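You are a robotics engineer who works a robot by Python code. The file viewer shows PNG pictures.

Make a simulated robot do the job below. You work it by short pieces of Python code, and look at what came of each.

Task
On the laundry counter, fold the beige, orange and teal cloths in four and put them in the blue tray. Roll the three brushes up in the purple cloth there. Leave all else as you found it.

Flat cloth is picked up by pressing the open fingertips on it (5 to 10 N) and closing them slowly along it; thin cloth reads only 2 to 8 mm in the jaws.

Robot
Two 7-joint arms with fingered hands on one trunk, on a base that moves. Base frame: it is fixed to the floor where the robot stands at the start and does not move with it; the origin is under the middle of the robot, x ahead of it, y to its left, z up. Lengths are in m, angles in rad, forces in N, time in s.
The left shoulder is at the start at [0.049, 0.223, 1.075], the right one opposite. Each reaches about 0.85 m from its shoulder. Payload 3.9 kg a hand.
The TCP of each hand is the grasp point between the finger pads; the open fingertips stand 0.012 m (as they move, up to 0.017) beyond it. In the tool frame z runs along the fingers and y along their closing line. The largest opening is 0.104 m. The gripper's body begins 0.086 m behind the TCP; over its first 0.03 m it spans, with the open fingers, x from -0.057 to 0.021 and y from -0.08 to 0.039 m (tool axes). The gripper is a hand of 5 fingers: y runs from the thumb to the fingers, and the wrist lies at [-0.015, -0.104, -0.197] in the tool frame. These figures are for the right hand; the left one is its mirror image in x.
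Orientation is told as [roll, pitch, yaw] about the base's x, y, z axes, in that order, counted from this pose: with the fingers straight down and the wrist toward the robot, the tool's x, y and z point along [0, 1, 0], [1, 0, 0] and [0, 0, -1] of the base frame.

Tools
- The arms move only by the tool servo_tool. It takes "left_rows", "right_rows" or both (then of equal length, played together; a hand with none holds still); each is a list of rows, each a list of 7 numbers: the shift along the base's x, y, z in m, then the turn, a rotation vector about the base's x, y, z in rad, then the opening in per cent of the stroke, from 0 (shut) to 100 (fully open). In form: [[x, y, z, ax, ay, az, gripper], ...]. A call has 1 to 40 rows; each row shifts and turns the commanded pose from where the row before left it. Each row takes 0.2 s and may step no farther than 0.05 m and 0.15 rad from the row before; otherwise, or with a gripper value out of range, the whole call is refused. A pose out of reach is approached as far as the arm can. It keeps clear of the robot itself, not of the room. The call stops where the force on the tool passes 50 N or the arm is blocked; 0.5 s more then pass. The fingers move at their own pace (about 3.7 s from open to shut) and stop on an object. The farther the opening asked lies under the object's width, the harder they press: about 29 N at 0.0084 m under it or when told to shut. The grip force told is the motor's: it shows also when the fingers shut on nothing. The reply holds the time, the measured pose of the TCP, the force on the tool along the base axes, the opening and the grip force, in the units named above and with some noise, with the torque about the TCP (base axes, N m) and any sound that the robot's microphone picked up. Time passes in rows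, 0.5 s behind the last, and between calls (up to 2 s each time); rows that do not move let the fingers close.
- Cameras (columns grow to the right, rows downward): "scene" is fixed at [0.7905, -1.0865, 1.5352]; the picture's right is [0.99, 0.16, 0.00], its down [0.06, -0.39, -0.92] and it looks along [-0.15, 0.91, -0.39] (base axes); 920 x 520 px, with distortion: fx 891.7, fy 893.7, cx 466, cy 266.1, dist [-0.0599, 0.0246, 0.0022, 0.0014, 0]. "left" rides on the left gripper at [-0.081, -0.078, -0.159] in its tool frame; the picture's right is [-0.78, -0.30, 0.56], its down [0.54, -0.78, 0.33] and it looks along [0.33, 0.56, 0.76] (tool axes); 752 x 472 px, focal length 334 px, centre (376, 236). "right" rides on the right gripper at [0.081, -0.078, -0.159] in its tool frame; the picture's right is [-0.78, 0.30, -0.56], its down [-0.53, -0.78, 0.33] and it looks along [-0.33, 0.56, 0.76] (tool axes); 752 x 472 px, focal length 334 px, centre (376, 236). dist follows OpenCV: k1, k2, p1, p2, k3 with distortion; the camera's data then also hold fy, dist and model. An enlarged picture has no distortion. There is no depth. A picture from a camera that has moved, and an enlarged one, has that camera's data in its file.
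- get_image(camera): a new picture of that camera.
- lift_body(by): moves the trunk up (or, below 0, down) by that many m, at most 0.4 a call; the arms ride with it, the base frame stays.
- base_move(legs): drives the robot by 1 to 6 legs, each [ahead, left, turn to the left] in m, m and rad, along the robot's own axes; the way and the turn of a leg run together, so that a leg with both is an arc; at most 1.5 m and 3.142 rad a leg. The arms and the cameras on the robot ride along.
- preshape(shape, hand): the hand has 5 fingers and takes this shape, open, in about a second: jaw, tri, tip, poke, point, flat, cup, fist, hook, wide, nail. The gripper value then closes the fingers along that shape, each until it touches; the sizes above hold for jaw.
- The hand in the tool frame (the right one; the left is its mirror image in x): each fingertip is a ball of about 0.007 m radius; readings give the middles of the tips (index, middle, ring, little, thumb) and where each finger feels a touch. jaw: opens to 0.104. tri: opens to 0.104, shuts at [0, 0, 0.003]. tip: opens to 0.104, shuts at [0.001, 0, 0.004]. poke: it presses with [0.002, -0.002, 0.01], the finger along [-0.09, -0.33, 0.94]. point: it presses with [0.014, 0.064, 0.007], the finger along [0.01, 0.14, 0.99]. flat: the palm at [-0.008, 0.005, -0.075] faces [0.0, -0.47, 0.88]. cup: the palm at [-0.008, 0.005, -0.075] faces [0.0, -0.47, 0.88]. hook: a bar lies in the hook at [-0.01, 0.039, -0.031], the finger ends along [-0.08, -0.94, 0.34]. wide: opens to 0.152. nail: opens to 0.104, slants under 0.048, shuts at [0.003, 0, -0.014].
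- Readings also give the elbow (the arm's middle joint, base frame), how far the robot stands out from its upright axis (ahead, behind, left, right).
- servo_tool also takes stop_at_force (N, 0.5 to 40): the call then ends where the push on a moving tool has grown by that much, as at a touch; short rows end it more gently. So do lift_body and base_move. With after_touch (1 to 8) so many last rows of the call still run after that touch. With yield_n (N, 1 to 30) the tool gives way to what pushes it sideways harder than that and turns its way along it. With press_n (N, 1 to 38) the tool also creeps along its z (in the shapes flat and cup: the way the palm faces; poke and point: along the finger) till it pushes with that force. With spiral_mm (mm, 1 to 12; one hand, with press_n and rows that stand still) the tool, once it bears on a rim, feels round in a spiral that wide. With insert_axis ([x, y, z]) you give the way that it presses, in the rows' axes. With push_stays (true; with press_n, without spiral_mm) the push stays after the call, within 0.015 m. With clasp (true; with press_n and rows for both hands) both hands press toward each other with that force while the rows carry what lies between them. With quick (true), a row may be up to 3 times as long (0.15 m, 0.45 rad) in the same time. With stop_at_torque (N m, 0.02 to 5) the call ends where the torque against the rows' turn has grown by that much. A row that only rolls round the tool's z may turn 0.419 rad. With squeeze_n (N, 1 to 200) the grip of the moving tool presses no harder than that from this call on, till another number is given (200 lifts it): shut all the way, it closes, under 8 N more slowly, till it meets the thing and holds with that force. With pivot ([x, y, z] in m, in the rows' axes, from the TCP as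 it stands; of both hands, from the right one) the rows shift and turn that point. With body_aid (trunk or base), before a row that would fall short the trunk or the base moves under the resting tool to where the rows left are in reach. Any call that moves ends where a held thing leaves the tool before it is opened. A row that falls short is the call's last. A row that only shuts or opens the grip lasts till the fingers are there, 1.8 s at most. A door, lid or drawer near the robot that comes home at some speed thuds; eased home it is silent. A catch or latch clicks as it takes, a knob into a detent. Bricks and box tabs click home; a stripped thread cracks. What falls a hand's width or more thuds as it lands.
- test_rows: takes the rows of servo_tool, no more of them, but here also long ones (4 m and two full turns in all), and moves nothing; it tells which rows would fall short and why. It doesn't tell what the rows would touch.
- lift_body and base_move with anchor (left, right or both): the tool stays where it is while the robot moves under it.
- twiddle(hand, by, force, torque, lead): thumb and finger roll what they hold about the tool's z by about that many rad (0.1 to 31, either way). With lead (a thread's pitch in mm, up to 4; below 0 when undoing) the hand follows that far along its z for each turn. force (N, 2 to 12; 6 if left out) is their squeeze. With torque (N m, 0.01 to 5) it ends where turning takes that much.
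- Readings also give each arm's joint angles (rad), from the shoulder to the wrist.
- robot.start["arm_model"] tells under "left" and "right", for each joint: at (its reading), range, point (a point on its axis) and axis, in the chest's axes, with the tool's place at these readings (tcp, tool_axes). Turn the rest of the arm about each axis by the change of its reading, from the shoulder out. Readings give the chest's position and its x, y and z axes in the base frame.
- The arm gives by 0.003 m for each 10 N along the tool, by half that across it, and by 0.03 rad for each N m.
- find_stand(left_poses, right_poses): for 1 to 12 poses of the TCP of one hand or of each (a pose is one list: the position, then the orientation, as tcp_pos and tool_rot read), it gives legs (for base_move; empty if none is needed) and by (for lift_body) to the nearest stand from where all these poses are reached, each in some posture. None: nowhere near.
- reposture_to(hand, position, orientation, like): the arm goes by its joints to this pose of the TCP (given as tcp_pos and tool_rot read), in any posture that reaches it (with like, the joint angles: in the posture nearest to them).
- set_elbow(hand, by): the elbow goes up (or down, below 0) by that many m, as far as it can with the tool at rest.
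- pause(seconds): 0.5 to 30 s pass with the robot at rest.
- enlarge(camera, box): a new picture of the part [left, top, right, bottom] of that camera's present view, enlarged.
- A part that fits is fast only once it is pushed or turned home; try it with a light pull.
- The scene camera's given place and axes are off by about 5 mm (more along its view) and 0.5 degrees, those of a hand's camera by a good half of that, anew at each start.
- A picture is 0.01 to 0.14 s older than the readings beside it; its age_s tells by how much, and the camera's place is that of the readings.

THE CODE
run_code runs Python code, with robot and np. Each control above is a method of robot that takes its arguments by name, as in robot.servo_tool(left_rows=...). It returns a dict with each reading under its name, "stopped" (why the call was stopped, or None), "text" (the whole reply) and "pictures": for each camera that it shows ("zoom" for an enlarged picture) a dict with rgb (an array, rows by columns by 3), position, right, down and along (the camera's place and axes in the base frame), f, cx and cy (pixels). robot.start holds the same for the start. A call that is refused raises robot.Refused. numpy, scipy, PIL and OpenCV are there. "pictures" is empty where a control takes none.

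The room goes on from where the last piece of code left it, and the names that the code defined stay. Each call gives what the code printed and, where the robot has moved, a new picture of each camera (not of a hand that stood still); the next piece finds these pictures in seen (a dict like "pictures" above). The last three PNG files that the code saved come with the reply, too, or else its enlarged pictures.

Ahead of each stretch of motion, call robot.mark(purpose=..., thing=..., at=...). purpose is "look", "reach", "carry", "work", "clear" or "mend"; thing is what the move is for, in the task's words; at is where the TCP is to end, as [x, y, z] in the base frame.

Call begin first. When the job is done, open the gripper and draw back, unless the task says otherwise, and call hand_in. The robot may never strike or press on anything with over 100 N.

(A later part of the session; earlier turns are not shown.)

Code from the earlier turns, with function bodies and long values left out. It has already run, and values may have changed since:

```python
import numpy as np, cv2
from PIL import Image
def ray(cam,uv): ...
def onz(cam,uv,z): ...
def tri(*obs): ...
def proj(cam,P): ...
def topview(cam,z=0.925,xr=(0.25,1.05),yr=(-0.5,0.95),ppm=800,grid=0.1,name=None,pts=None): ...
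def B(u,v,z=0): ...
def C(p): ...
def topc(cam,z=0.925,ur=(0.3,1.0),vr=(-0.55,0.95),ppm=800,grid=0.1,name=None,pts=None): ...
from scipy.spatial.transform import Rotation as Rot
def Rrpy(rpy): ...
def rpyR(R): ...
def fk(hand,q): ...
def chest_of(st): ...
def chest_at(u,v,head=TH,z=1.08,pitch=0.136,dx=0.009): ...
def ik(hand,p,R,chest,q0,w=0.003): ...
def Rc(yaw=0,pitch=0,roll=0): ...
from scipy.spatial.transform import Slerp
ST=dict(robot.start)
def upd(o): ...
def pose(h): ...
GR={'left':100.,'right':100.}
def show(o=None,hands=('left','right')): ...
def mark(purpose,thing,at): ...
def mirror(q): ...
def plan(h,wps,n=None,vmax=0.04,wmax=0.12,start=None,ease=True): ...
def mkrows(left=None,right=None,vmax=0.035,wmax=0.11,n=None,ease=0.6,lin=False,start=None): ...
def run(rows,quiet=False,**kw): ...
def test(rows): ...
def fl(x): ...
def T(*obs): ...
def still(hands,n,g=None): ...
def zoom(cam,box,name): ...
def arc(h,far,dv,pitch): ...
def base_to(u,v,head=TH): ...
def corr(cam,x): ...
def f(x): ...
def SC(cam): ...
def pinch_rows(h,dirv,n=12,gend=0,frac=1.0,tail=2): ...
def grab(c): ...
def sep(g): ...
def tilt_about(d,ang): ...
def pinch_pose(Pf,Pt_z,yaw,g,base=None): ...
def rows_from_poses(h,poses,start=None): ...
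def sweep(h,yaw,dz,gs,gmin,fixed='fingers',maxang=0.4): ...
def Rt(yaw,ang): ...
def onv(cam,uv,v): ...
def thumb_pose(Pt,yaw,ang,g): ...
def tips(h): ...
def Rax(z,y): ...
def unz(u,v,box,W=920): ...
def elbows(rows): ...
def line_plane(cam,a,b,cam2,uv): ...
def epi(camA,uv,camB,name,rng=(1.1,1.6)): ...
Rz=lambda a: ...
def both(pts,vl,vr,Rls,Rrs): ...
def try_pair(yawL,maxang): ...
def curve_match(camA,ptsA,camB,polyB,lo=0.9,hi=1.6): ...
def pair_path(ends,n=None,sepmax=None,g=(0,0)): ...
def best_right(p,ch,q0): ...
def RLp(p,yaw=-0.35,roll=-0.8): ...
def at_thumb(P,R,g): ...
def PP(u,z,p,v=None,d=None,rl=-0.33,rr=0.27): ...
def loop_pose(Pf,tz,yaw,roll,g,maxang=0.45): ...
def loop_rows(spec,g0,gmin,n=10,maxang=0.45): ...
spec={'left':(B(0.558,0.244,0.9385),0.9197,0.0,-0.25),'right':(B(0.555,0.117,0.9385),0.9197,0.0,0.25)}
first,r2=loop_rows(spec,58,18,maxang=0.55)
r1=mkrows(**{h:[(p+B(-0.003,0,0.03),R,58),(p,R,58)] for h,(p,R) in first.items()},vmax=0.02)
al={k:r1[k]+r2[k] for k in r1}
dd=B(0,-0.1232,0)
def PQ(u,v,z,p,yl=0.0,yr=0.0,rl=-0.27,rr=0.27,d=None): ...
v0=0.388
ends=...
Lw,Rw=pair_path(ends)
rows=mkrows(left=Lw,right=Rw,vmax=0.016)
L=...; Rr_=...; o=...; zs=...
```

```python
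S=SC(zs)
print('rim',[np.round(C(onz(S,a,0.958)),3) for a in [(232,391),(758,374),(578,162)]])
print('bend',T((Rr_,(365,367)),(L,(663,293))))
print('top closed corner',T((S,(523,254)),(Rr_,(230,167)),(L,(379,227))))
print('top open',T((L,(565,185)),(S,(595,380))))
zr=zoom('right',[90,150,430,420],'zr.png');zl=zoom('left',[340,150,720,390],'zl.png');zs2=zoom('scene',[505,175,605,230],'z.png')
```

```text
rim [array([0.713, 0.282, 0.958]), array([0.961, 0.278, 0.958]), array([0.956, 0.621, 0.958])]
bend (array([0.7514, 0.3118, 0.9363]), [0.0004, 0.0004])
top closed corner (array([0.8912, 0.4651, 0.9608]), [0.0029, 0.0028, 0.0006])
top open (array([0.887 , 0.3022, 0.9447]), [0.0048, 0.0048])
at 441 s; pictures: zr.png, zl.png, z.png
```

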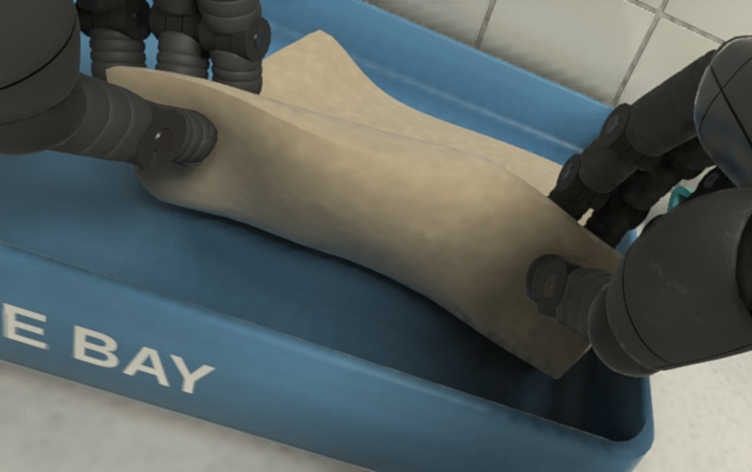

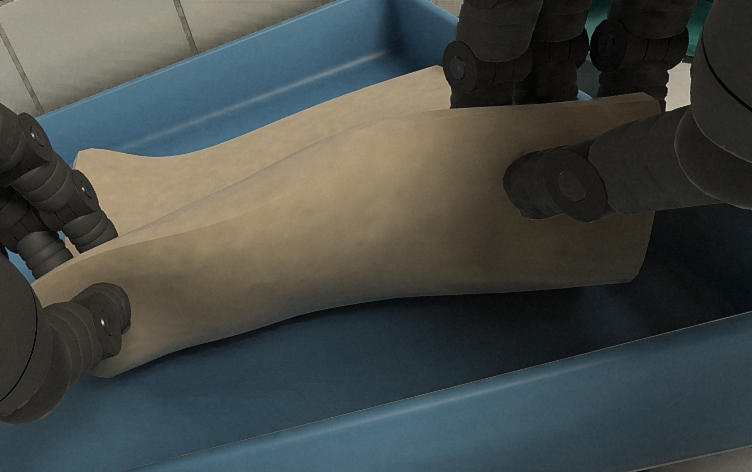

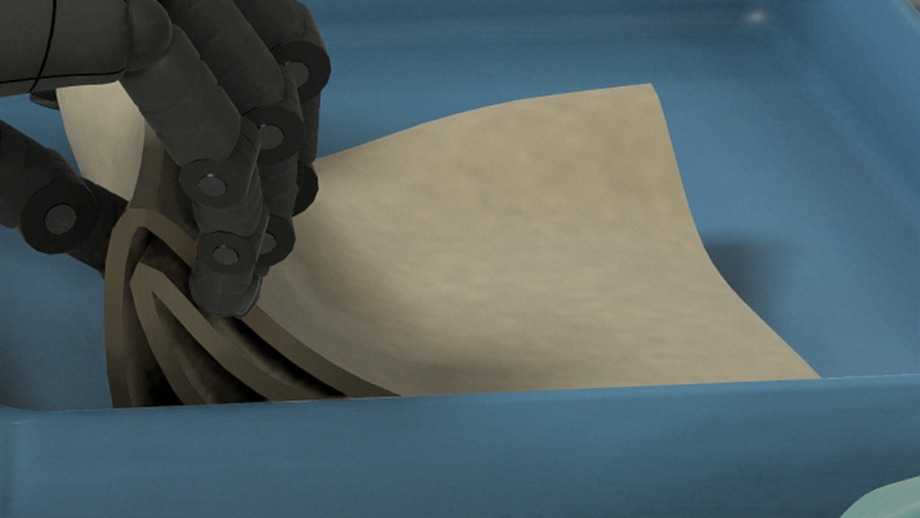

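```python
pl,Rl=pose('left');pr,Rr0=pose('right')
mark('clear','beige cloth',B(0.70,0.39,1.08))
r0={k:[[*fl(B(0.002,0,0.002)),0,0,0,35]]*3 for k in ('left_rows','right_rows')};GR['left']=GR['right']=35
st={'left':(pl+B(0.006,0,0.006),Rl),'right':(pr+B(0.006,0,0.006),Rr0)}
Lw=[(pl+B(-0.005,0.004,0.04),Rc(0,-0.45,-0.27),45),(B(0.72,0.47,1.09),Rc(-0.2,-0.2,-0.15),45)]
Rw=[(pr+B(-0.005,-0.004,0.04),Rz(0.1)@Rc(0,-0.45,0.27),45),(B(0.70,0.25,1.10),Rz(0.1)@Rc(0,-0.2,0.1),45)]
r1=mkrows(left=Lw,right=Rw,vmax=0.02,start=st)
rows={k:r0[k]+r1[k] for k in r0}
o=test(rows)
if 'every row' in o['text']:
    o=run(rows)
    sc=grab('scene');L=grab('left');Rr_=grab('right');zs=zoom('scene',[470,140,650,250],'z.png')
```

```text
12 rows: every row is in reach
left fingertips at the last pose, as now bent (base frame): [[0.594, 0.631, 1.09], [0.591, 0.648, 1.089], [0.586, 0.665, 1.088], [0.583, 0.68, 1.099], [0.57, 0.634, 1.087]]
right fingertips at the last pose, as now bent (base frame): [[0.625, 0.431, 1.098], [0.629, 0.413, 1.097], [0.628, 0.396, 1.098], [0.634, 0.379, 1.108], [0.605, 0.418, 1.096]]
t 444.9 stopped: None []
left uvz [0.7194 0.4696 1.0897] rpy [-0.11 -0.22 -0.18] F [-0.8 -0.5  0.1] w 0.0448 g 0.0 elb [0.33 0.7  1.23] q [ 2.09  0.82 -1.86  1.52  1.48 -0.83  0.65]
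right uvz [0.6998 0.2502 1.1   ] rpy [ 0.1  -0.2   0.08] F [-0.1  0.8  0. ] w 0.0468 g 0.1 elb [ 0.43 -0.05  1.18] q [ 1.76  0.31 -1.31  1.45  0.97 -1.37  1.07]
  >> left joints allow a turn about the tool's z of: [1.571, -2.269] | right joints allow a turn about the tool's z of: [1.571, -1.745]
at 445 s; pictures: scene, right, left, z.png
```

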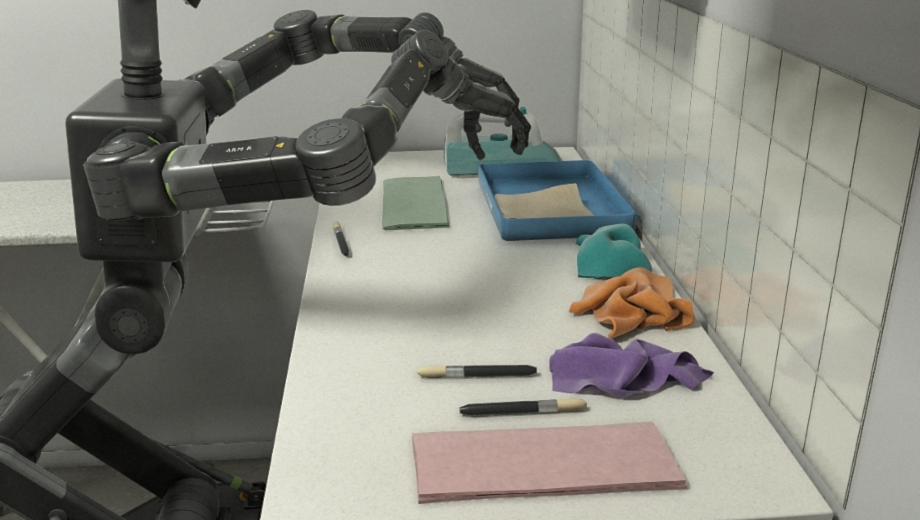

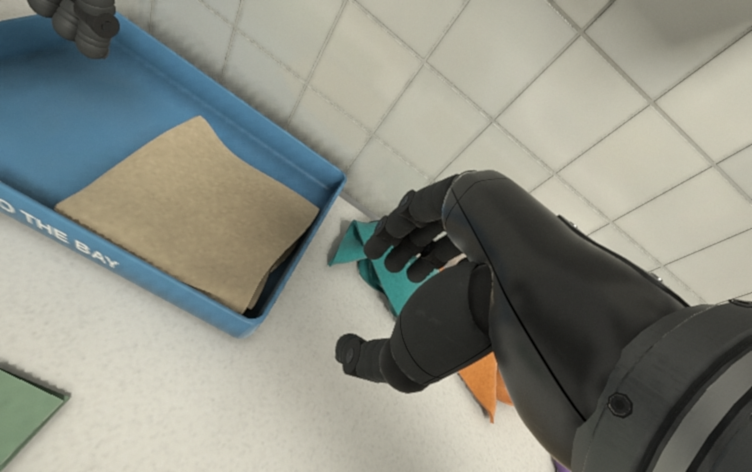

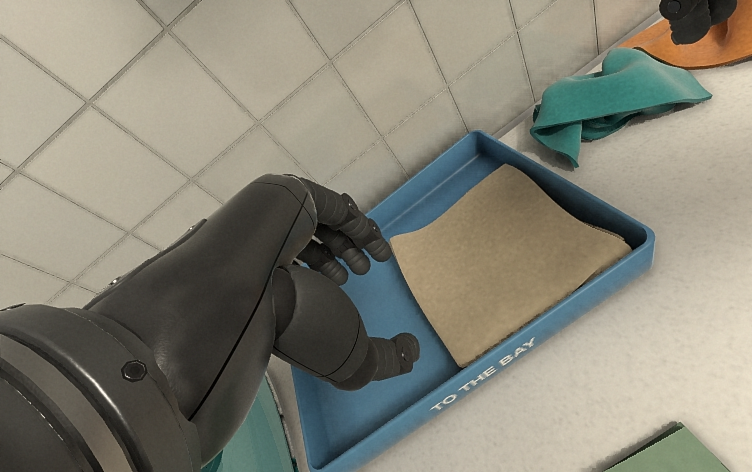

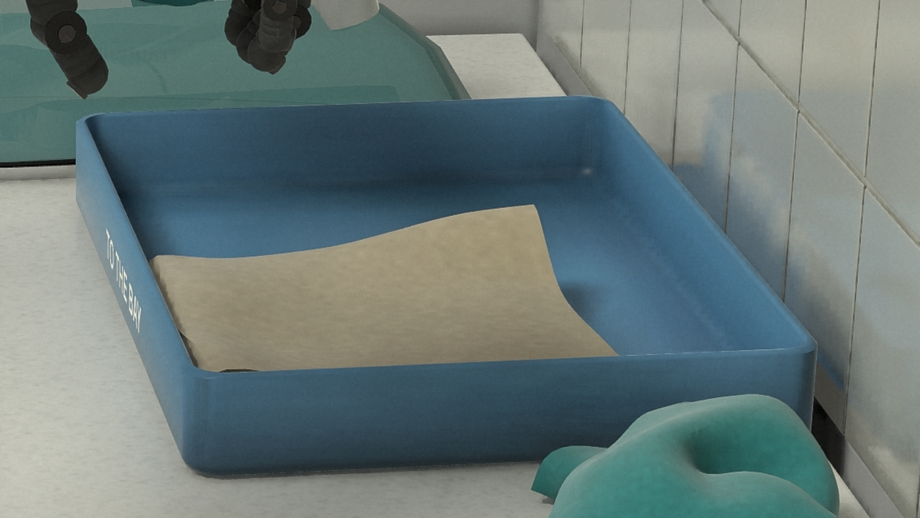

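```python
zr=zoom('right',[170,170,350,340],'zr.png');zl=zoom('left',[360,200,500,390],'zl.png')
print('rim corners',T((Rr_,(249,325)),(L,(652,232))),T((Rr_,(345,176)),(L,(476,131))),C(onz(Rr_,(105,12),0.958)),C(onz(L,(313,470),0.958)))
print('packet',T((Rr_,(57,206)),(L,(460,367))),T((Rr_,(200,116)),(L,(391,237))),T((Rr_,(319,209)),(L,(506,163))),T((Rr_,(244,313)),(L,(631,249))))
topc(L,0.935,(0.66,0.99),(0.24,0.68),1700,0.02,'t.png');
```

```text
rim corners (array([0.7127, 0.2957, 0.9695]), [0.0035, 0.0035]) (array([0.9546, 0.2959, 0.9634]), [0.0012, 0.0012]) [0.95329741 0.63367852 0.958     ] [0.71794887 0.63224112 0.958     ]
packet (array([0.7245, 0.4735, 0.9484]), [0.0007, 0.0007]) (array([0.8768, 0.4604, 0.977 ]), [0.0002, 0.0002]) (array([0.8956, 0.3001, 0.9421]), [0.0005, 0.0005]) (array([0.7255, 0.3045, 0.9468]), [0.0006, 0.0006])
at 445 s; pictures: zr.png, zl.png, t.png
```

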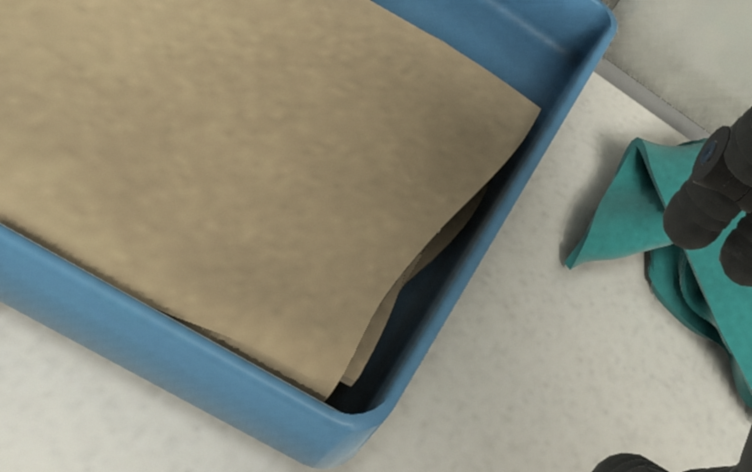

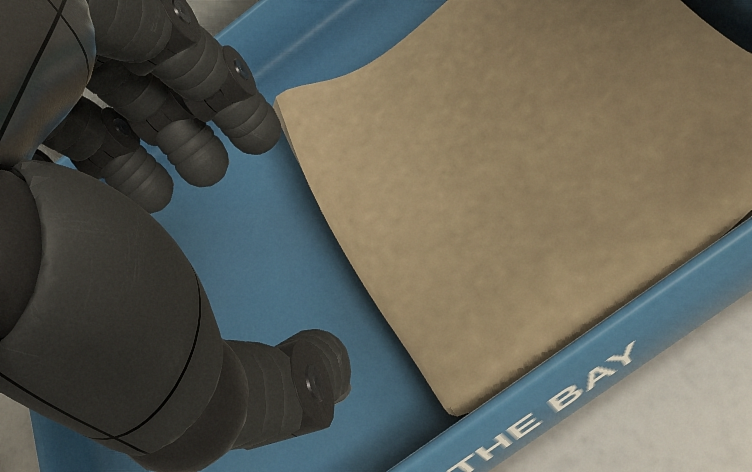

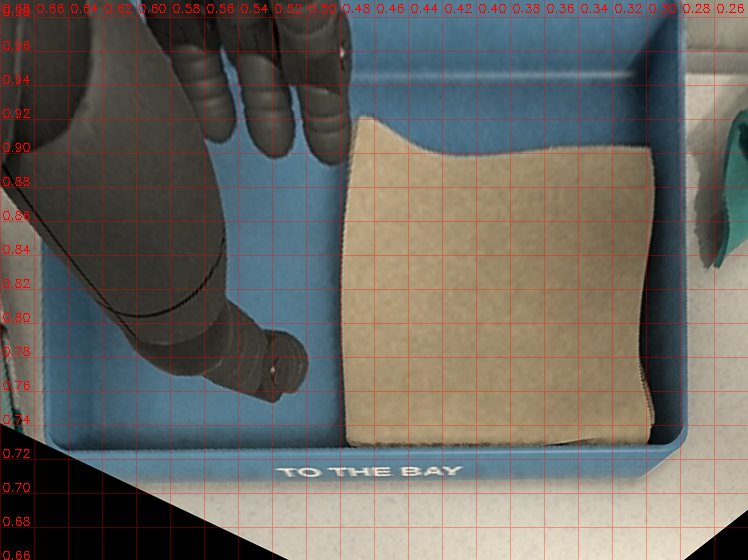

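```python
Rw=[(B(0.70,0.10,1.09),Rc(0.05,-0.15,0.0),45),(B(0.74,-0.03,1.05),Rc(0.0,-0.15,0.0),45)]
Lw=[(B(0.66,0.38,1.11),Rc(-0.35,-0.2,-0.15),45),(B(0.62,0.27,1.12),Rc(-0.5,-0.15,-0.1),45)]
rows=mkrows(left=Lw,right=Rw,vmax=0.035)
o=test(rows);elbows(rows)
if 'every row' in o['text']:
    mark('reach','orange cloth',B(0.74,-0.03,1.05))
    o=run(rows)
    sc=grab('scene');L=grab('left');Rr_=grab('right');zs=zoom('scene',[555,250,715,350],'z.png')
```

```text
10 rows: every row is in reach
left fingertips at the last pose, as now bent (base frame): [[0.56, 0.405, 1.121], [0.565, 0.421, 1.121], [0.567, 0.438, 1.124], [0.571, 0.452, 1.137], [0.503, 0.425, 1.111]]
right fingertips at the last pose, as now bent (base frame): [[0.753, 0.172, 1.05], [0.757, 0.155, 1.05], [0.761, 0.14, 1.053], [0.764, 0.125, 1.066], [0.694, 0.15, 1.042]]
left lowest elbow over the counter (0, array([0.33, 0.7 , 1.23])) miss 0.0 q [ 2.2   0.52 -1.79  1.73  1.47 -0.95  0.86]
right lowest elbow over the counter (9, array([ 0.36, -0.19,  1.14])) miss 0.0 q [ 1.66  0.81 -1.29  1.42  1.08 -1.2   0.63]
t 448.1 stopped: None []
left uvz [0.6204 0.2705 1.1195] rpy [-0.02 -0.18 -0.49] F [-0.5 -0.1  0. ] w 0.0448 g 0.1 elb [0.37 0.62 1.29] q [ 2.2   0.52 -1.79  1.73  1.48 -0.95  0.85]
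right uvz [ 0.7408 -0.0302  1.0496] rpy [ 0.   -0.15 -0.  ] F [-0.2  0.7  0.3] w 0.0468 g 0.1 elb [ 0.36 -0.19  1.14] q [ 1.67  0.8  -1.3   1.41  1.09 -1.2   0.63]
  >> left joints allow a turn about the tool's z of: [2.094, -2.443] | right joints allow a turn about the tool's z of: [1.92, -1.396]
at 448 s; pictures: scene, right, left, z.png
```

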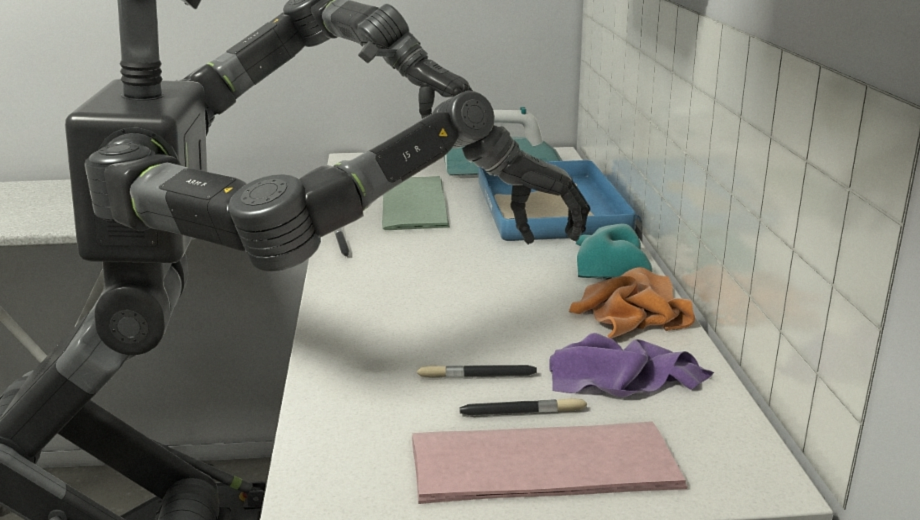

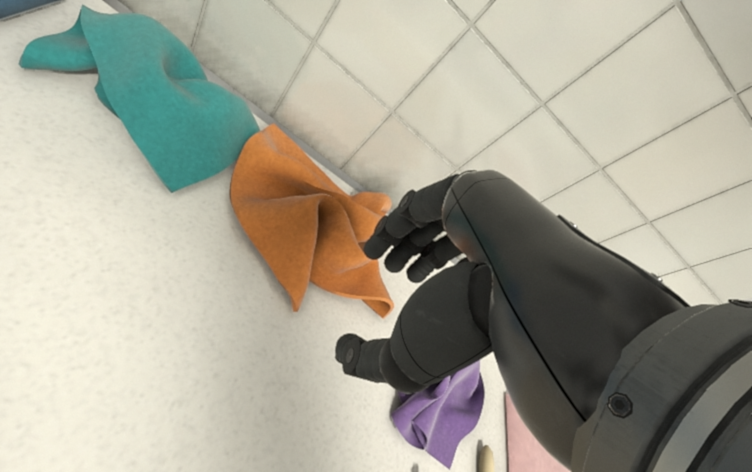

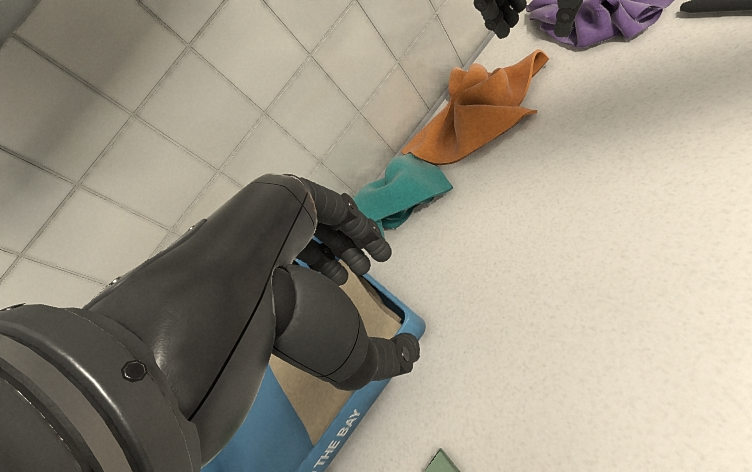

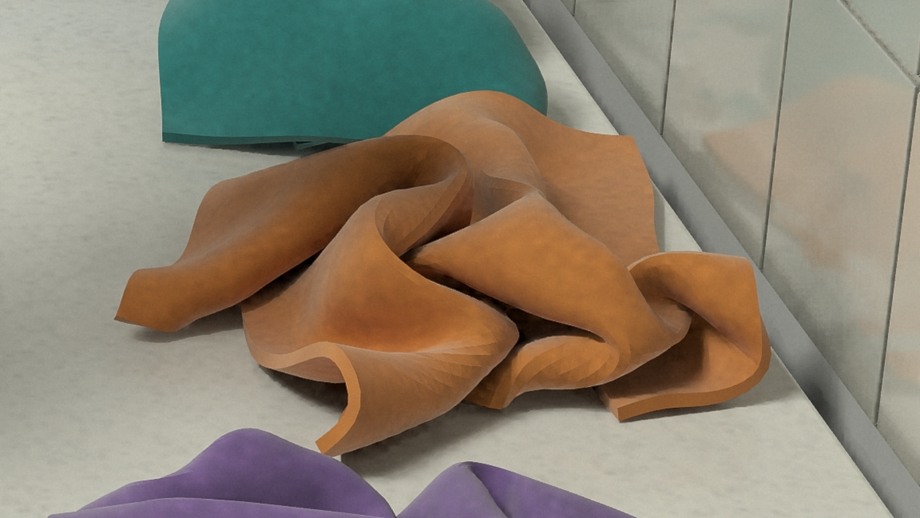

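```python
zr=zoom('right',[215,150,425,335],'zr.png');zl=zoom('left',[420,35,570,175],'zl.png')
S=SC(zs)
print('A',T((S,(115,320)),(Rr_,(296,311)),(L,(537,111))))
print('B',T((S,(320,448)),(Rr_,(384,317)),(L,(548,58))))
zs2=zoom('scene',[562,275,642,345],'z.png')
```

```text
A (array([ 0.7732, -0.0294,  0.9197]), [0.0033, 0.0027, 0.0006])
B (array([ 0.8125, -0.1196,  0.9227]), [0.0037, 0.0031, 0.0007])
at 448 s; pictures: zr.png, zl.png, z.png
```

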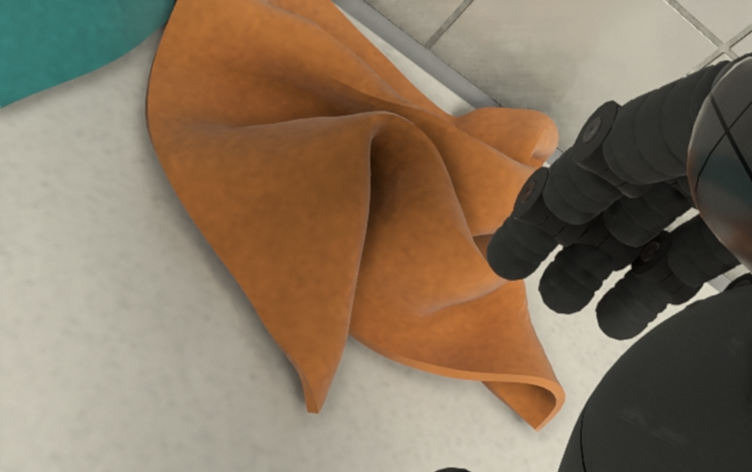

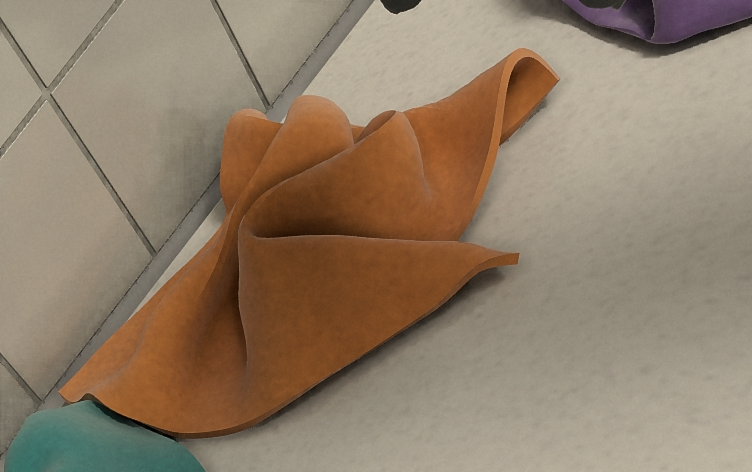

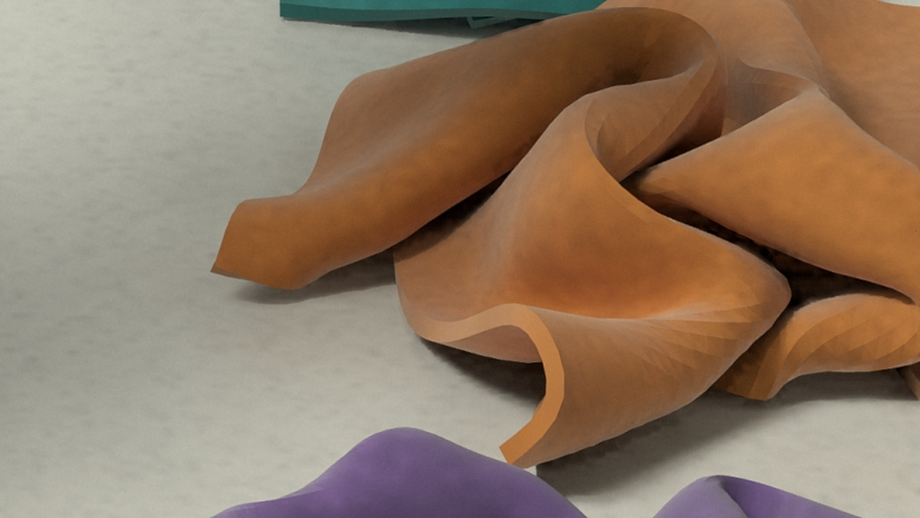

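```python
S2=SC(zs2)
eL=[(556,80),(545,62),(525,52),(507,68),(500,115),(492,165),(478,205),(460,240)]
eR=[(538,428),(556,408),(558,390),(540,381),(490,377),(440,372),(390,360),(352,337)]
eS=[(510,458),(545,420),(555,375),(540,325),(505,314),(460,330),(425,335),(400,300),(395,255)]
print(curve_match(zr,eR,zl,eL,0.15,0.45))
print(curve_match(zr,eR,S2,eS,0.15,0.45))
print('other edge',curve_match(zr,[(520,412),(500,395),(485,383)],zl,[(557,82),(530,115),(500,145)],0.15,0.45))
print('A edge',curve_match(zr,[(312,410),(297,372),(270,330),(235,272),(180,200),(150,130)],zl,[(518,259),(495,262),(470,275),(440,305),(350,365),(270,415),(200,437)],0.15,0.45))
```

```text
[[ 0.814 -0.119  0.925  0.053]
 [ 0.821 -0.12   0.933  0.331]
 [ 0.832 -0.122  0.929  0.264]
 [ 0.849 -0.127  0.904  0.046]
 [ 0.85  -0.112  0.884  0.077]
 [ 0.828 -0.079  0.902  0.185]
 [ 0.818 -0.054  0.907  0.211]
 [ 0.806 -0.03   0.925 15.56 ]]
[[ 0.802 -0.108  0.943  0.69 ]
 [ 0.819 -0.118  0.937  0.375]
 [ 0.82  -0.111  0.947 16.453]
 [ 0.821 -0.104  0.943 15.098]
 [ 0.826 -0.093  0.921  0.063]
 [ 0.827 -0.079  0.903  0.337]
 [ 0.813 -0.052  0.913  0.42 ]
 [ 0.834 -0.044  0.88   0.385]]
other edge [[ 0.83  -0.122  0.903  0.09 ]
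 [ 0.833 -0.11   0.903  0.16 ]
 [ 0.832 -0.1    0.905  0.468]]
A edge [[ 0.777 -0.029  0.918  0.172]
 [ 0.785 -0.017  0.922  0.181]
 [ 0.8   -0.004  0.912  1.274]
 [ 0.815  0.017  0.91   0.408]
 [ 0.826  0.047  0.916  0.062]
 [ 0.845  0.07   0.917  0.803]]
at 448 s; pictures: none, as the robot has not moved
```

```python
print('corner',T((S2,(510,458)),(zr,(538,428)),(zl,(557,80))))
print('top',T((S2,(520,312)),(zr,(545,382)),(zl,(520,55))))
print('low',T((S2,(428,335)),(zr,(395,362)),(zl,(480,200))))
print('A',T((S2,(213,270)),(zr,(315,411)),(zl,(518,259))),T((S2,(240,202)),(zr,(300,380)),(zl,(490,263))))
print(C(zr['position']),C(zl['position']),C(S2['position']))
```

```text
corner (array([ 0.8125, -0.1198,  0.9216]), [0.0026, 0.0027, 0.0005])
top (array([ 0.8159, -0.1052,  0.9461]), [0.0021, 0.0037, 0.0021])
low (array([ 0.8107, -0.0556,  0.9163]), [0.0017, 0.0029, 0.0026])
A (array([ 0.7732, -0.0291,  0.9196]), [0.0028, 0.0028, 0.0005]) (array([ 0.778 , -0.0183,  0.9283]), [0.0003, 0.0012, 0.0015])
[0.63959425 0.05039489 1.1958    ] [0.49098627 0.25137976 1.2634    ] [ 0.4828644  -1.2351145   1.53194281]
at 448 s; pictures: none, as the robot has not moved
```

```python
Rg=Rc(0.0,-0.78,0.12)
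Rw=[at_thumb(B(0.755,-0.085,0.985),Rc(0,-0.5,0.08),45),at_thumb(B(0.785,-0.102,0.931),Rg,45),at_thumb(B(0.830,-0.102,0.927),Rg,42)]
rows=mkrows(right=Rw,vmax=0.02)
o=test(rows);elbows(rows)
if 'every row' in o['text']:
    mark('reach','orange cloth',Rw[-1][0])
    o=run(rows);print(tips('right'))
    sc=grab('scene');Rr_=grab('right');zs=zoom('scene',[555,265,685,360],'z.png')
```

```text
11 rows: every row is in reach
right fingertips at the last pose, as now bent (base frame): [[0.87, 0.123, 0.969], [0.875, 0.107, 0.967], [0.877, 0.09, 0.967], [0.873, 0.073, 0.976], [0.826, 0.111, 0.925]]
right lowest elbow over the counter (7, array([ 0.3 , -0.21,  1.01])) miss 0.0001 q [ 1.12  0.76 -0.98  1.12  0.17 -0.28  1.11]
t 450.9 stopped: None []
right uvz [ 0.8486 -0.1043  0.9489] rpy [ 0.18 -0.77 -0.12] F [-0.4  0.6  0.2] w 0.044 g 0.1 elb [ 0.34 -0.19  1.03] q [ 1.15  0.77 -1.05  1.13  0.13 -0.28  1.2 ]
  >> right joints allow a turn about the tool's z of: [2.094, -1.047]
[[ 0.8719 -0.1006  0.9674]
 [ 0.8725 -0.1176  0.9647]
 [ 0.8714 -0.134   0.9658]
 [ 0.8632 -0.1503  0.9745]
 [ 0.8302 -0.1016  0.9272]]
at 451 s; pictures: scene, right, z.png
```

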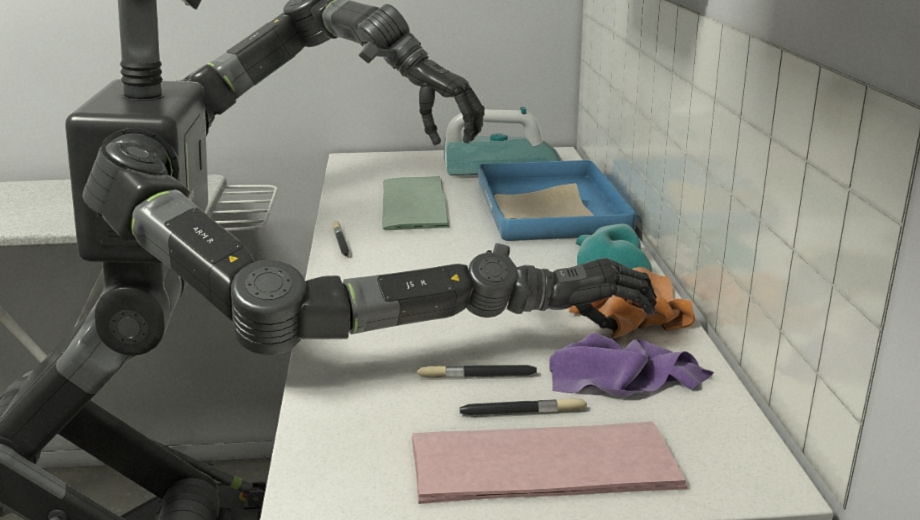

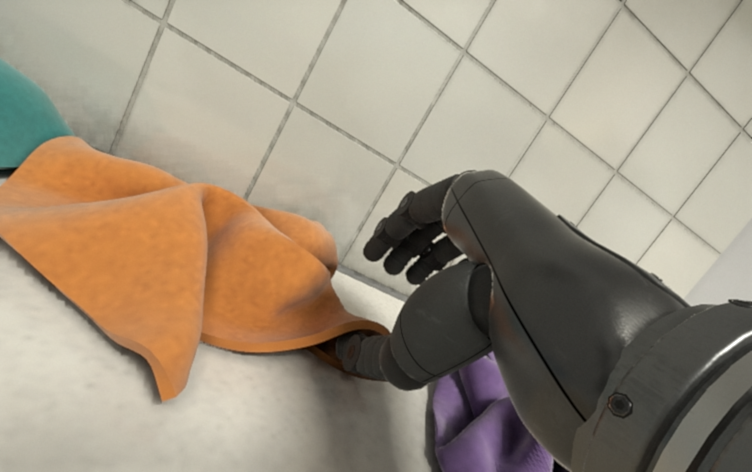

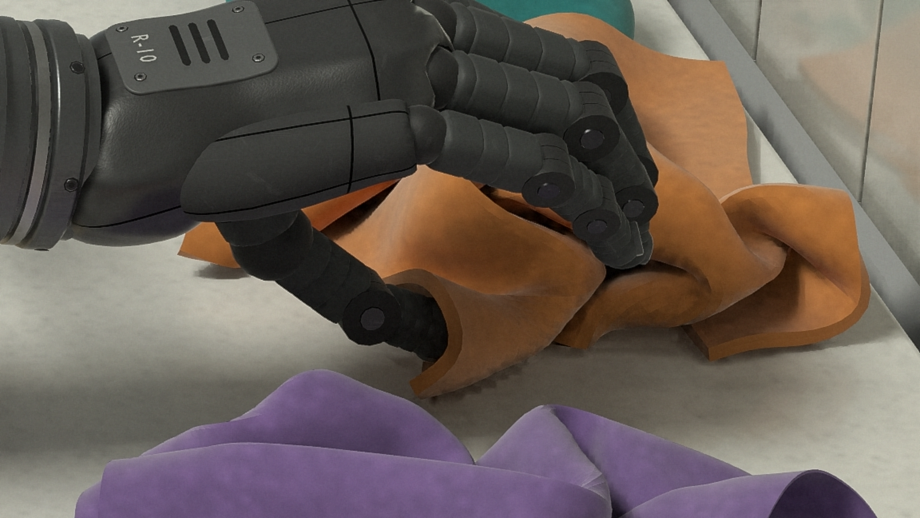

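```python
p,R=pose('right')
rows=mkrows(right=[(B(0.844,-0.104,0.943),R,0)],n=8,ease=0);rows['right_rows']+=[[0,0,0,0,0,0,0]]*2
mark('work','orange cloth',B(0.844,-0.104,0.943))
o=run(rows,squeeze_n=14)
zr=zoom('right',[250,200,450,400],'zr.png')
if ST['right_width']>0.001:
    Rw=[(B(0.835,-0.09,1.02),Rc(0,-0.7,0.15),0),(B(0.80,-0.05,1.18),Rc(0,-0.55,0.25),0),(B(0.70,0.0,1.32),Rc(0.1,-0.4,0.4),0),(B(0.64,0.02,1.35),Rc(0.1,-0.35,0.45),0)]
    Lw=[(B(0.61,0.275,1.12),Rc(-0.5,-0.2,-0.2),50),(B(0.60,0.28,1.12),Rc(-0.45,-0.25,-0.4),55),(B(0.59,0.26,1.12),Rc(-0.4,-0.3,-0.6),60),(B(0.585,0.25,1.12),Rc(-0.35,-0.3,-0.75),60)]
    rows=mkrows(left=Lw,right=Rw,vmax=0.03)
    o=test(rows);elbows(rows)
    if 'every row' in o['text']:
        mark('carry','orange cloth',B(0.64,0.02,1.35))
        o=run(rows)
        sc=grab('scene');L=grab('left');Rr_=grab('right');zs=zoom('scene',[340,0,660,300],'z.png')
```

```text
t 455.2 stopped: None []
right uvz [ 0.8431 -0.1039  0.943 ] rpy [ 0.17 -0.77 -0.12] F [-0.2  0.7  0.6] w 0.0088 g 14.3 elb [ 0.33 -0.19  1.02] q [ 1.12  0.78 -1.02  1.15  0.1  -0.29  1.21]
  >> left_mean force: [-0.28, -0.41, 0.14] | right_mean force: [-0.44, 0.48, 0.5] | right joints allow a turn about the tool's z of: [2.094, -1.222]
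20 rows: every row is in reach
left fingertips at the last pose, as now bent (base frame): [[0.53, 0.388, 1.134], [0.533, 0.402, 1.125], [0.533, 0.417, 1.117], [0.531, 0.436, 1.12], [0.476, 0.383, 1.105]]
right fingertips at the last pose, as now bent (base frame): [[0.622, 0.19, 1.354], [0.629, 0.175, 1.347], [0.63, 0.16, 1.341], [0.634, 0.14, 1.347], [0.61, 0.181, 1.348]]
left lowest elbow over the counter (19, array([0.36, 0.69, 1.19])) miss 0.0 q [ 1.88  0.78 -1.59  2.14  0.67 -0.81  1.86]
right lowest elbow over the counter (0, array([ 0.34, -0.19,  1.03])) miss 0.0 q [ 2.12  0.82 -1.11  1.42  1.45 -1.37  0.79]
t 459.7 stopped: None []
left uvz [0.585  0.2508 1.1201] rpy [-0.68 -0.45 -0.07] F [-1.  -0.   0.4] w 0.0622 g 0.1 elb [0.36 0.69 1.2 ] q [ 1.9   0.77 -1.62  2.14  0.67 -0.8   1.87]
right uvz [0.6403 0.02   1.3502] rpy [ 0.44 -0.36 -0.06] F [-0.1  0.7 -0.3] w 0.0086 g 13.5 elb [ 0.32 -0.2   1.25] q [ 2.15  0.83 -1.16  1.41  1.47 -1.35  0.79]
  >> left joints allow a turn about the tool's z of: [6.283, -1.92] | right joints allow a turn about the tool's z of: [1.745, -1.571]
at 462 s; pictures: scene, right, left, zr.png, z.png
```

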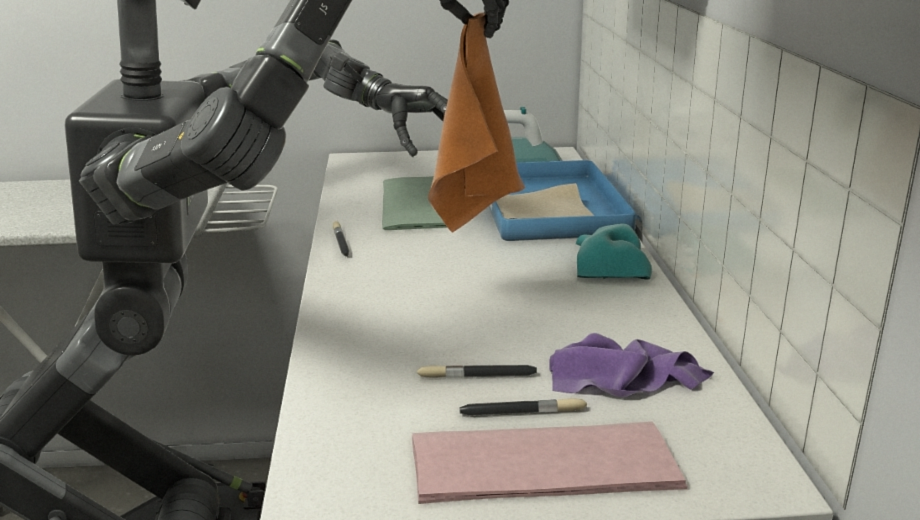

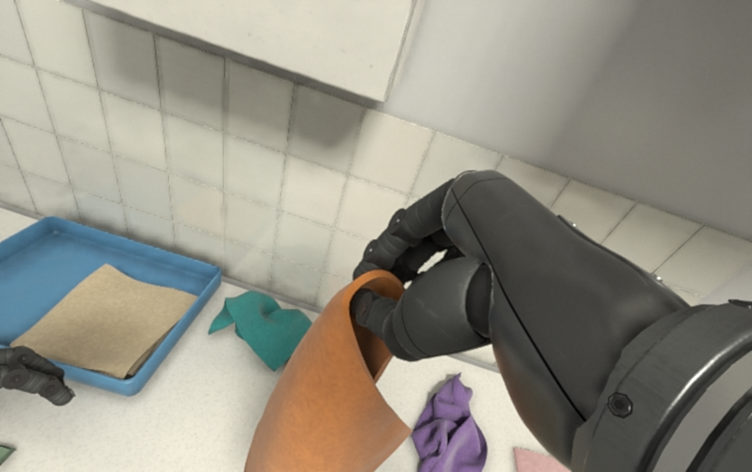

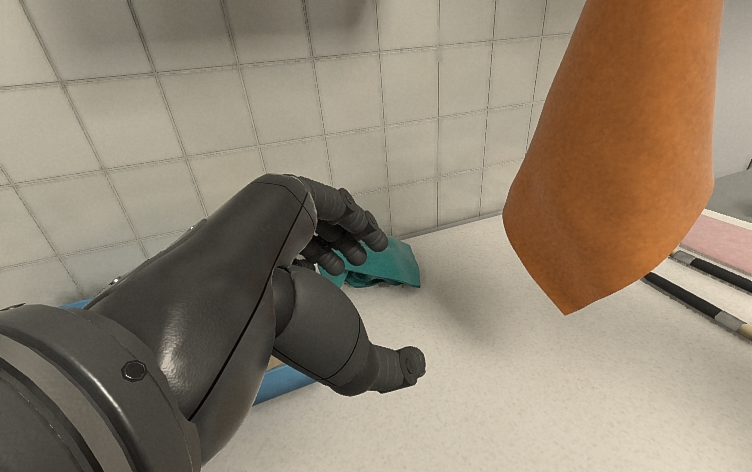

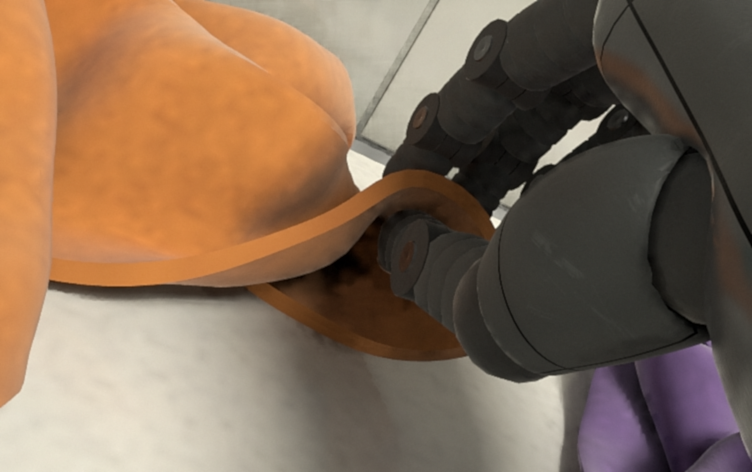

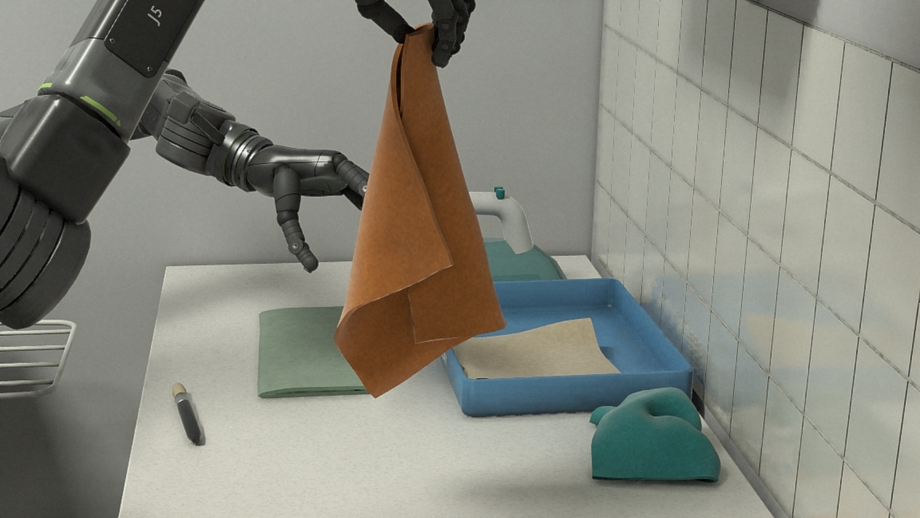

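```python
Rw=[(B(0.62,0.01,1.335),Rc(-0.1,0.0,-0.2),0),(B(0.60,0.0,1.31),Rc(-0.3,0.15,-0.8),0)]
rows=mkrows(right=Rw,vmax=0.03)
o=test(rows);elbows(rows)
if 'every row' in o['text']:
    mark('work','orange cloth',B(0.60,0.0,1.31))
    o=run(rows)
    sc=grab('scene');L=grab('left');Rr_=grab('right');zs=zoom('scene',[340,0,660,300],'z.png')
```

```text
15 rows: every row is in reach
right fingertips at the last pose, as now bent (base frame): [[0.591, 0.153, 1.304], [0.589, 0.142, 1.318], [0.583, 0.132, 1.33], [0.584, 0.13, 1.35], [0.576, 0.152, 1.308]]
right lowest elbow over the counter (0, array([ 0.32, -0.2 ,  1.26])) miss 0.0 q [ 2.49  0.31 -1.92  1.26  1.23 -1.98  0.59]
t 468.8 stopped: None []
right uvz [5.9970e-01 1.0000e-04 1.3104e+00] rpy [-0.8  -0.11 -0.31] F [-0.6  0.6 -0.1] w 0.0068 g 14.1 elb [ 0.31 -0.05  1.38] q [ 2.57  0.29 -2.04  1.27  1.34 -1.9   0.61]
  >> right joints allow a turn about the tool's z of: [0.873, -1.396]
at 471 s; pictures: scene, right, z.png
```

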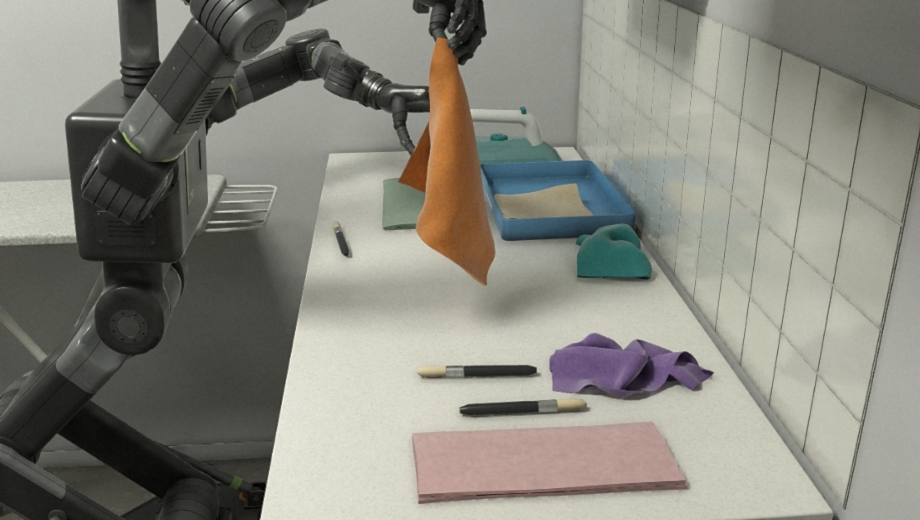

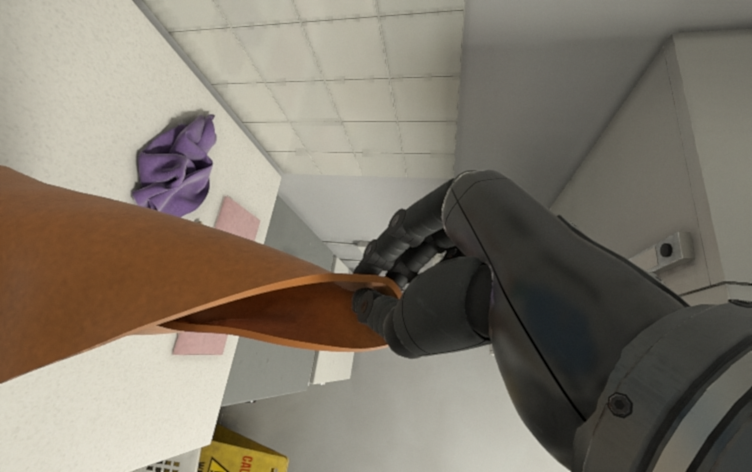

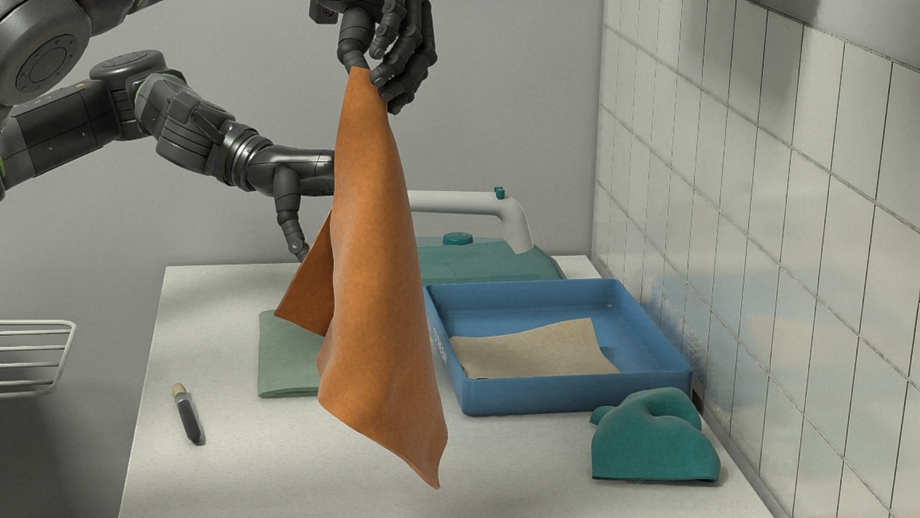

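```python
Image.fromarray(L['rgb']).save('l.png')
S=SC(zs)
for v_ in (0.0,0.03,0.06): p=onv(S,(276,315),v_);print(np.round(p,3),proj(L,B(*p)).round(0))
```

```text
[ 0.508 -0.     1.127] [835. 237.]
[0.509 0.03  1.118] [794. 264.]
[0.51  0.06  1.108] [751. 293.]
at 471 s; pictures: l.png
```

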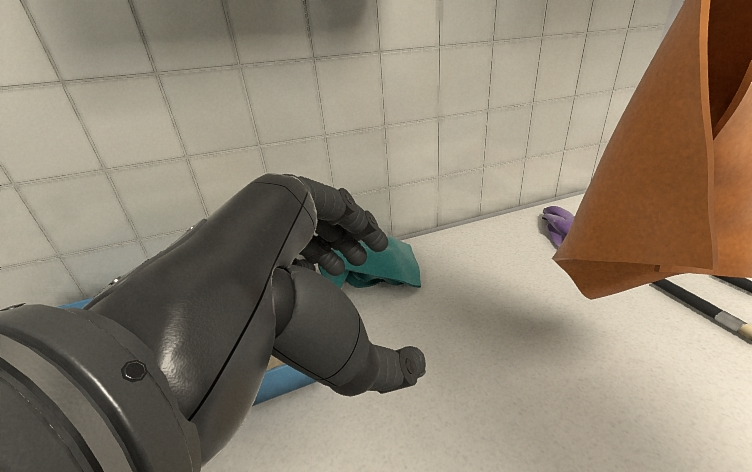

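```python
zs=zoom('scene',[370,20,560,300],'z.png');L=grab('left');zl=zoom('left',[530,60,752,320],'zl.png')
```

```text
at 474 s; pictures: z.png, zl.png
```

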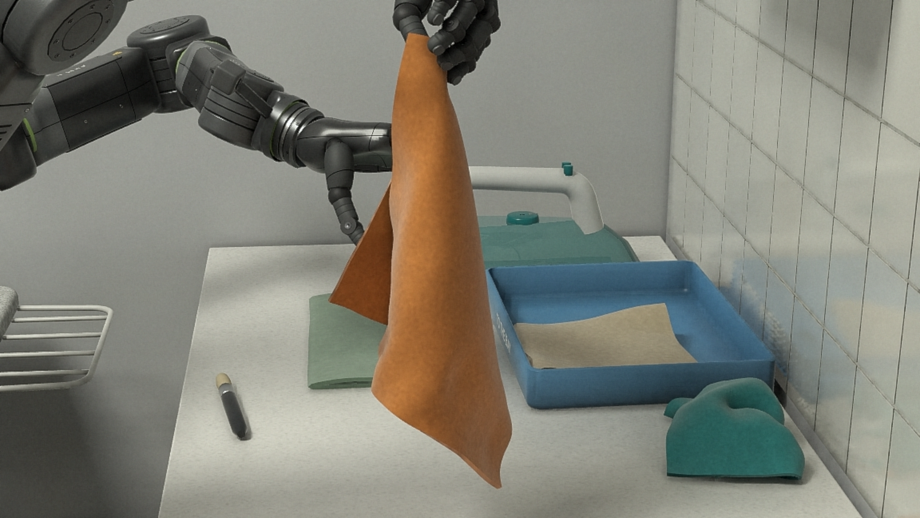

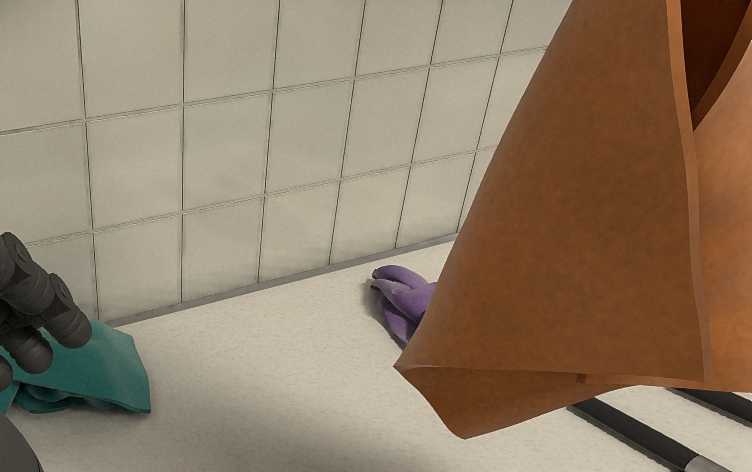

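```python
S=SC(zs)
print('A',T((S,(330,301)),(zl,(711,381))))
print('C',T((S,(499,488)),(zl,(464,438))))
print('near bulge',T((S,(373,388)),(zl,(752,392))))
for v_ in (0.04,0.06,0.08,0.1): p=onv(S,(330,301),v_);print(np.round(p,3),proj(zl,B(*p)).round(0))
print(C(zl['position']),pose('left')[0], ST['left_tcp_pos'])
```

```text
A (array([0.5175, 0.0555, 1.111 ]), [0.0064, 0.0064])
C (array([ 0.6428, -0.0235,  0.9691]), [0.0002, 0.0002])
near bulge (array([ 0.5411, -0.0366,  1.0662]), [0.0003, 0.0003])
[0.511 0.04  1.113] [791. 387.]
[0.512 0.06  1.107] [740. 421.]
[0.512 0.08  1.1  ] [688. 455.]
[0.513 0.1   1.094] [635. 491.]
[0.44163763 0.29834648 1.2429    ] [0.5027 0.3911 1.1201] [0.5027, 0.3911, 1.1201]
at 474 s; pictures: none, as the robot has not moved
```

```python
Rg=Rax((0.88,-0.40,-0.22),(-0.42,-0.9,0));Pg=B(0.543,0.049,1.119)
Lw=[(B(0.51,0.17,1.135),Rot.from_matrix(Slerp([0,1],Rot.from_matrix([pose('left')[1],Rg]))(0.65).as_matrix()).as_matrix(),55),(Pg-0.075*Rg[:,2],Rg,50),(Pg,Rg,48)]
rows=mkrows(left=Lw,vmax=0.025)
o=test(rows);elbows(rows)
if 'every row' in o['text']:
    mark('reach','orange cloth',Pg)
    o=run(rows);print(tips('left'))
    sc=grab('scene');L=grab('left');zs=zoom('scene',[350,100,520,260],'z.png')
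```

```text
27 rows: every row is in reach
left fingertips at the last pose, as now bent (base frame): [[0.509, 0.145, 1.113], [0.513, 0.145, 1.13], [0.513, 0.145, 1.146], [0.504, 0.144, 1.164], [0.523, 0.221, 1.119]]
left lowest elbow over the counter (0, array([0.36, 0.69, 1.2 ])) miss 0.0 q [ 2.24  0.11 -2.01  1.93 -0.02 -0.54  0.82]
t 480.2 stopped: None []
left uvz [0.5431 0.0477 1.1191] rpy [ 1.34  0.   -2.  ] F [-0.4  1.6  0.8] w 0.0504 g 0.1 elb [0.39 0.49 1.31] q [ 2.24  0.12 -2.01  1.92 -0.02 -0.53  0.81]
  >> left joints allow a turn about the tool's z of: [0.873, -2.443]
[[0.5321 0.017  1.1125]
 [0.5344 0.0154 1.1289]
 [0.536  0.0142 1.1458]
 [0.5259 0.0175 1.1626]
 [0.5607 0.0763 1.119 ]]
at 481 s; pictures: scene, left, z.png
```

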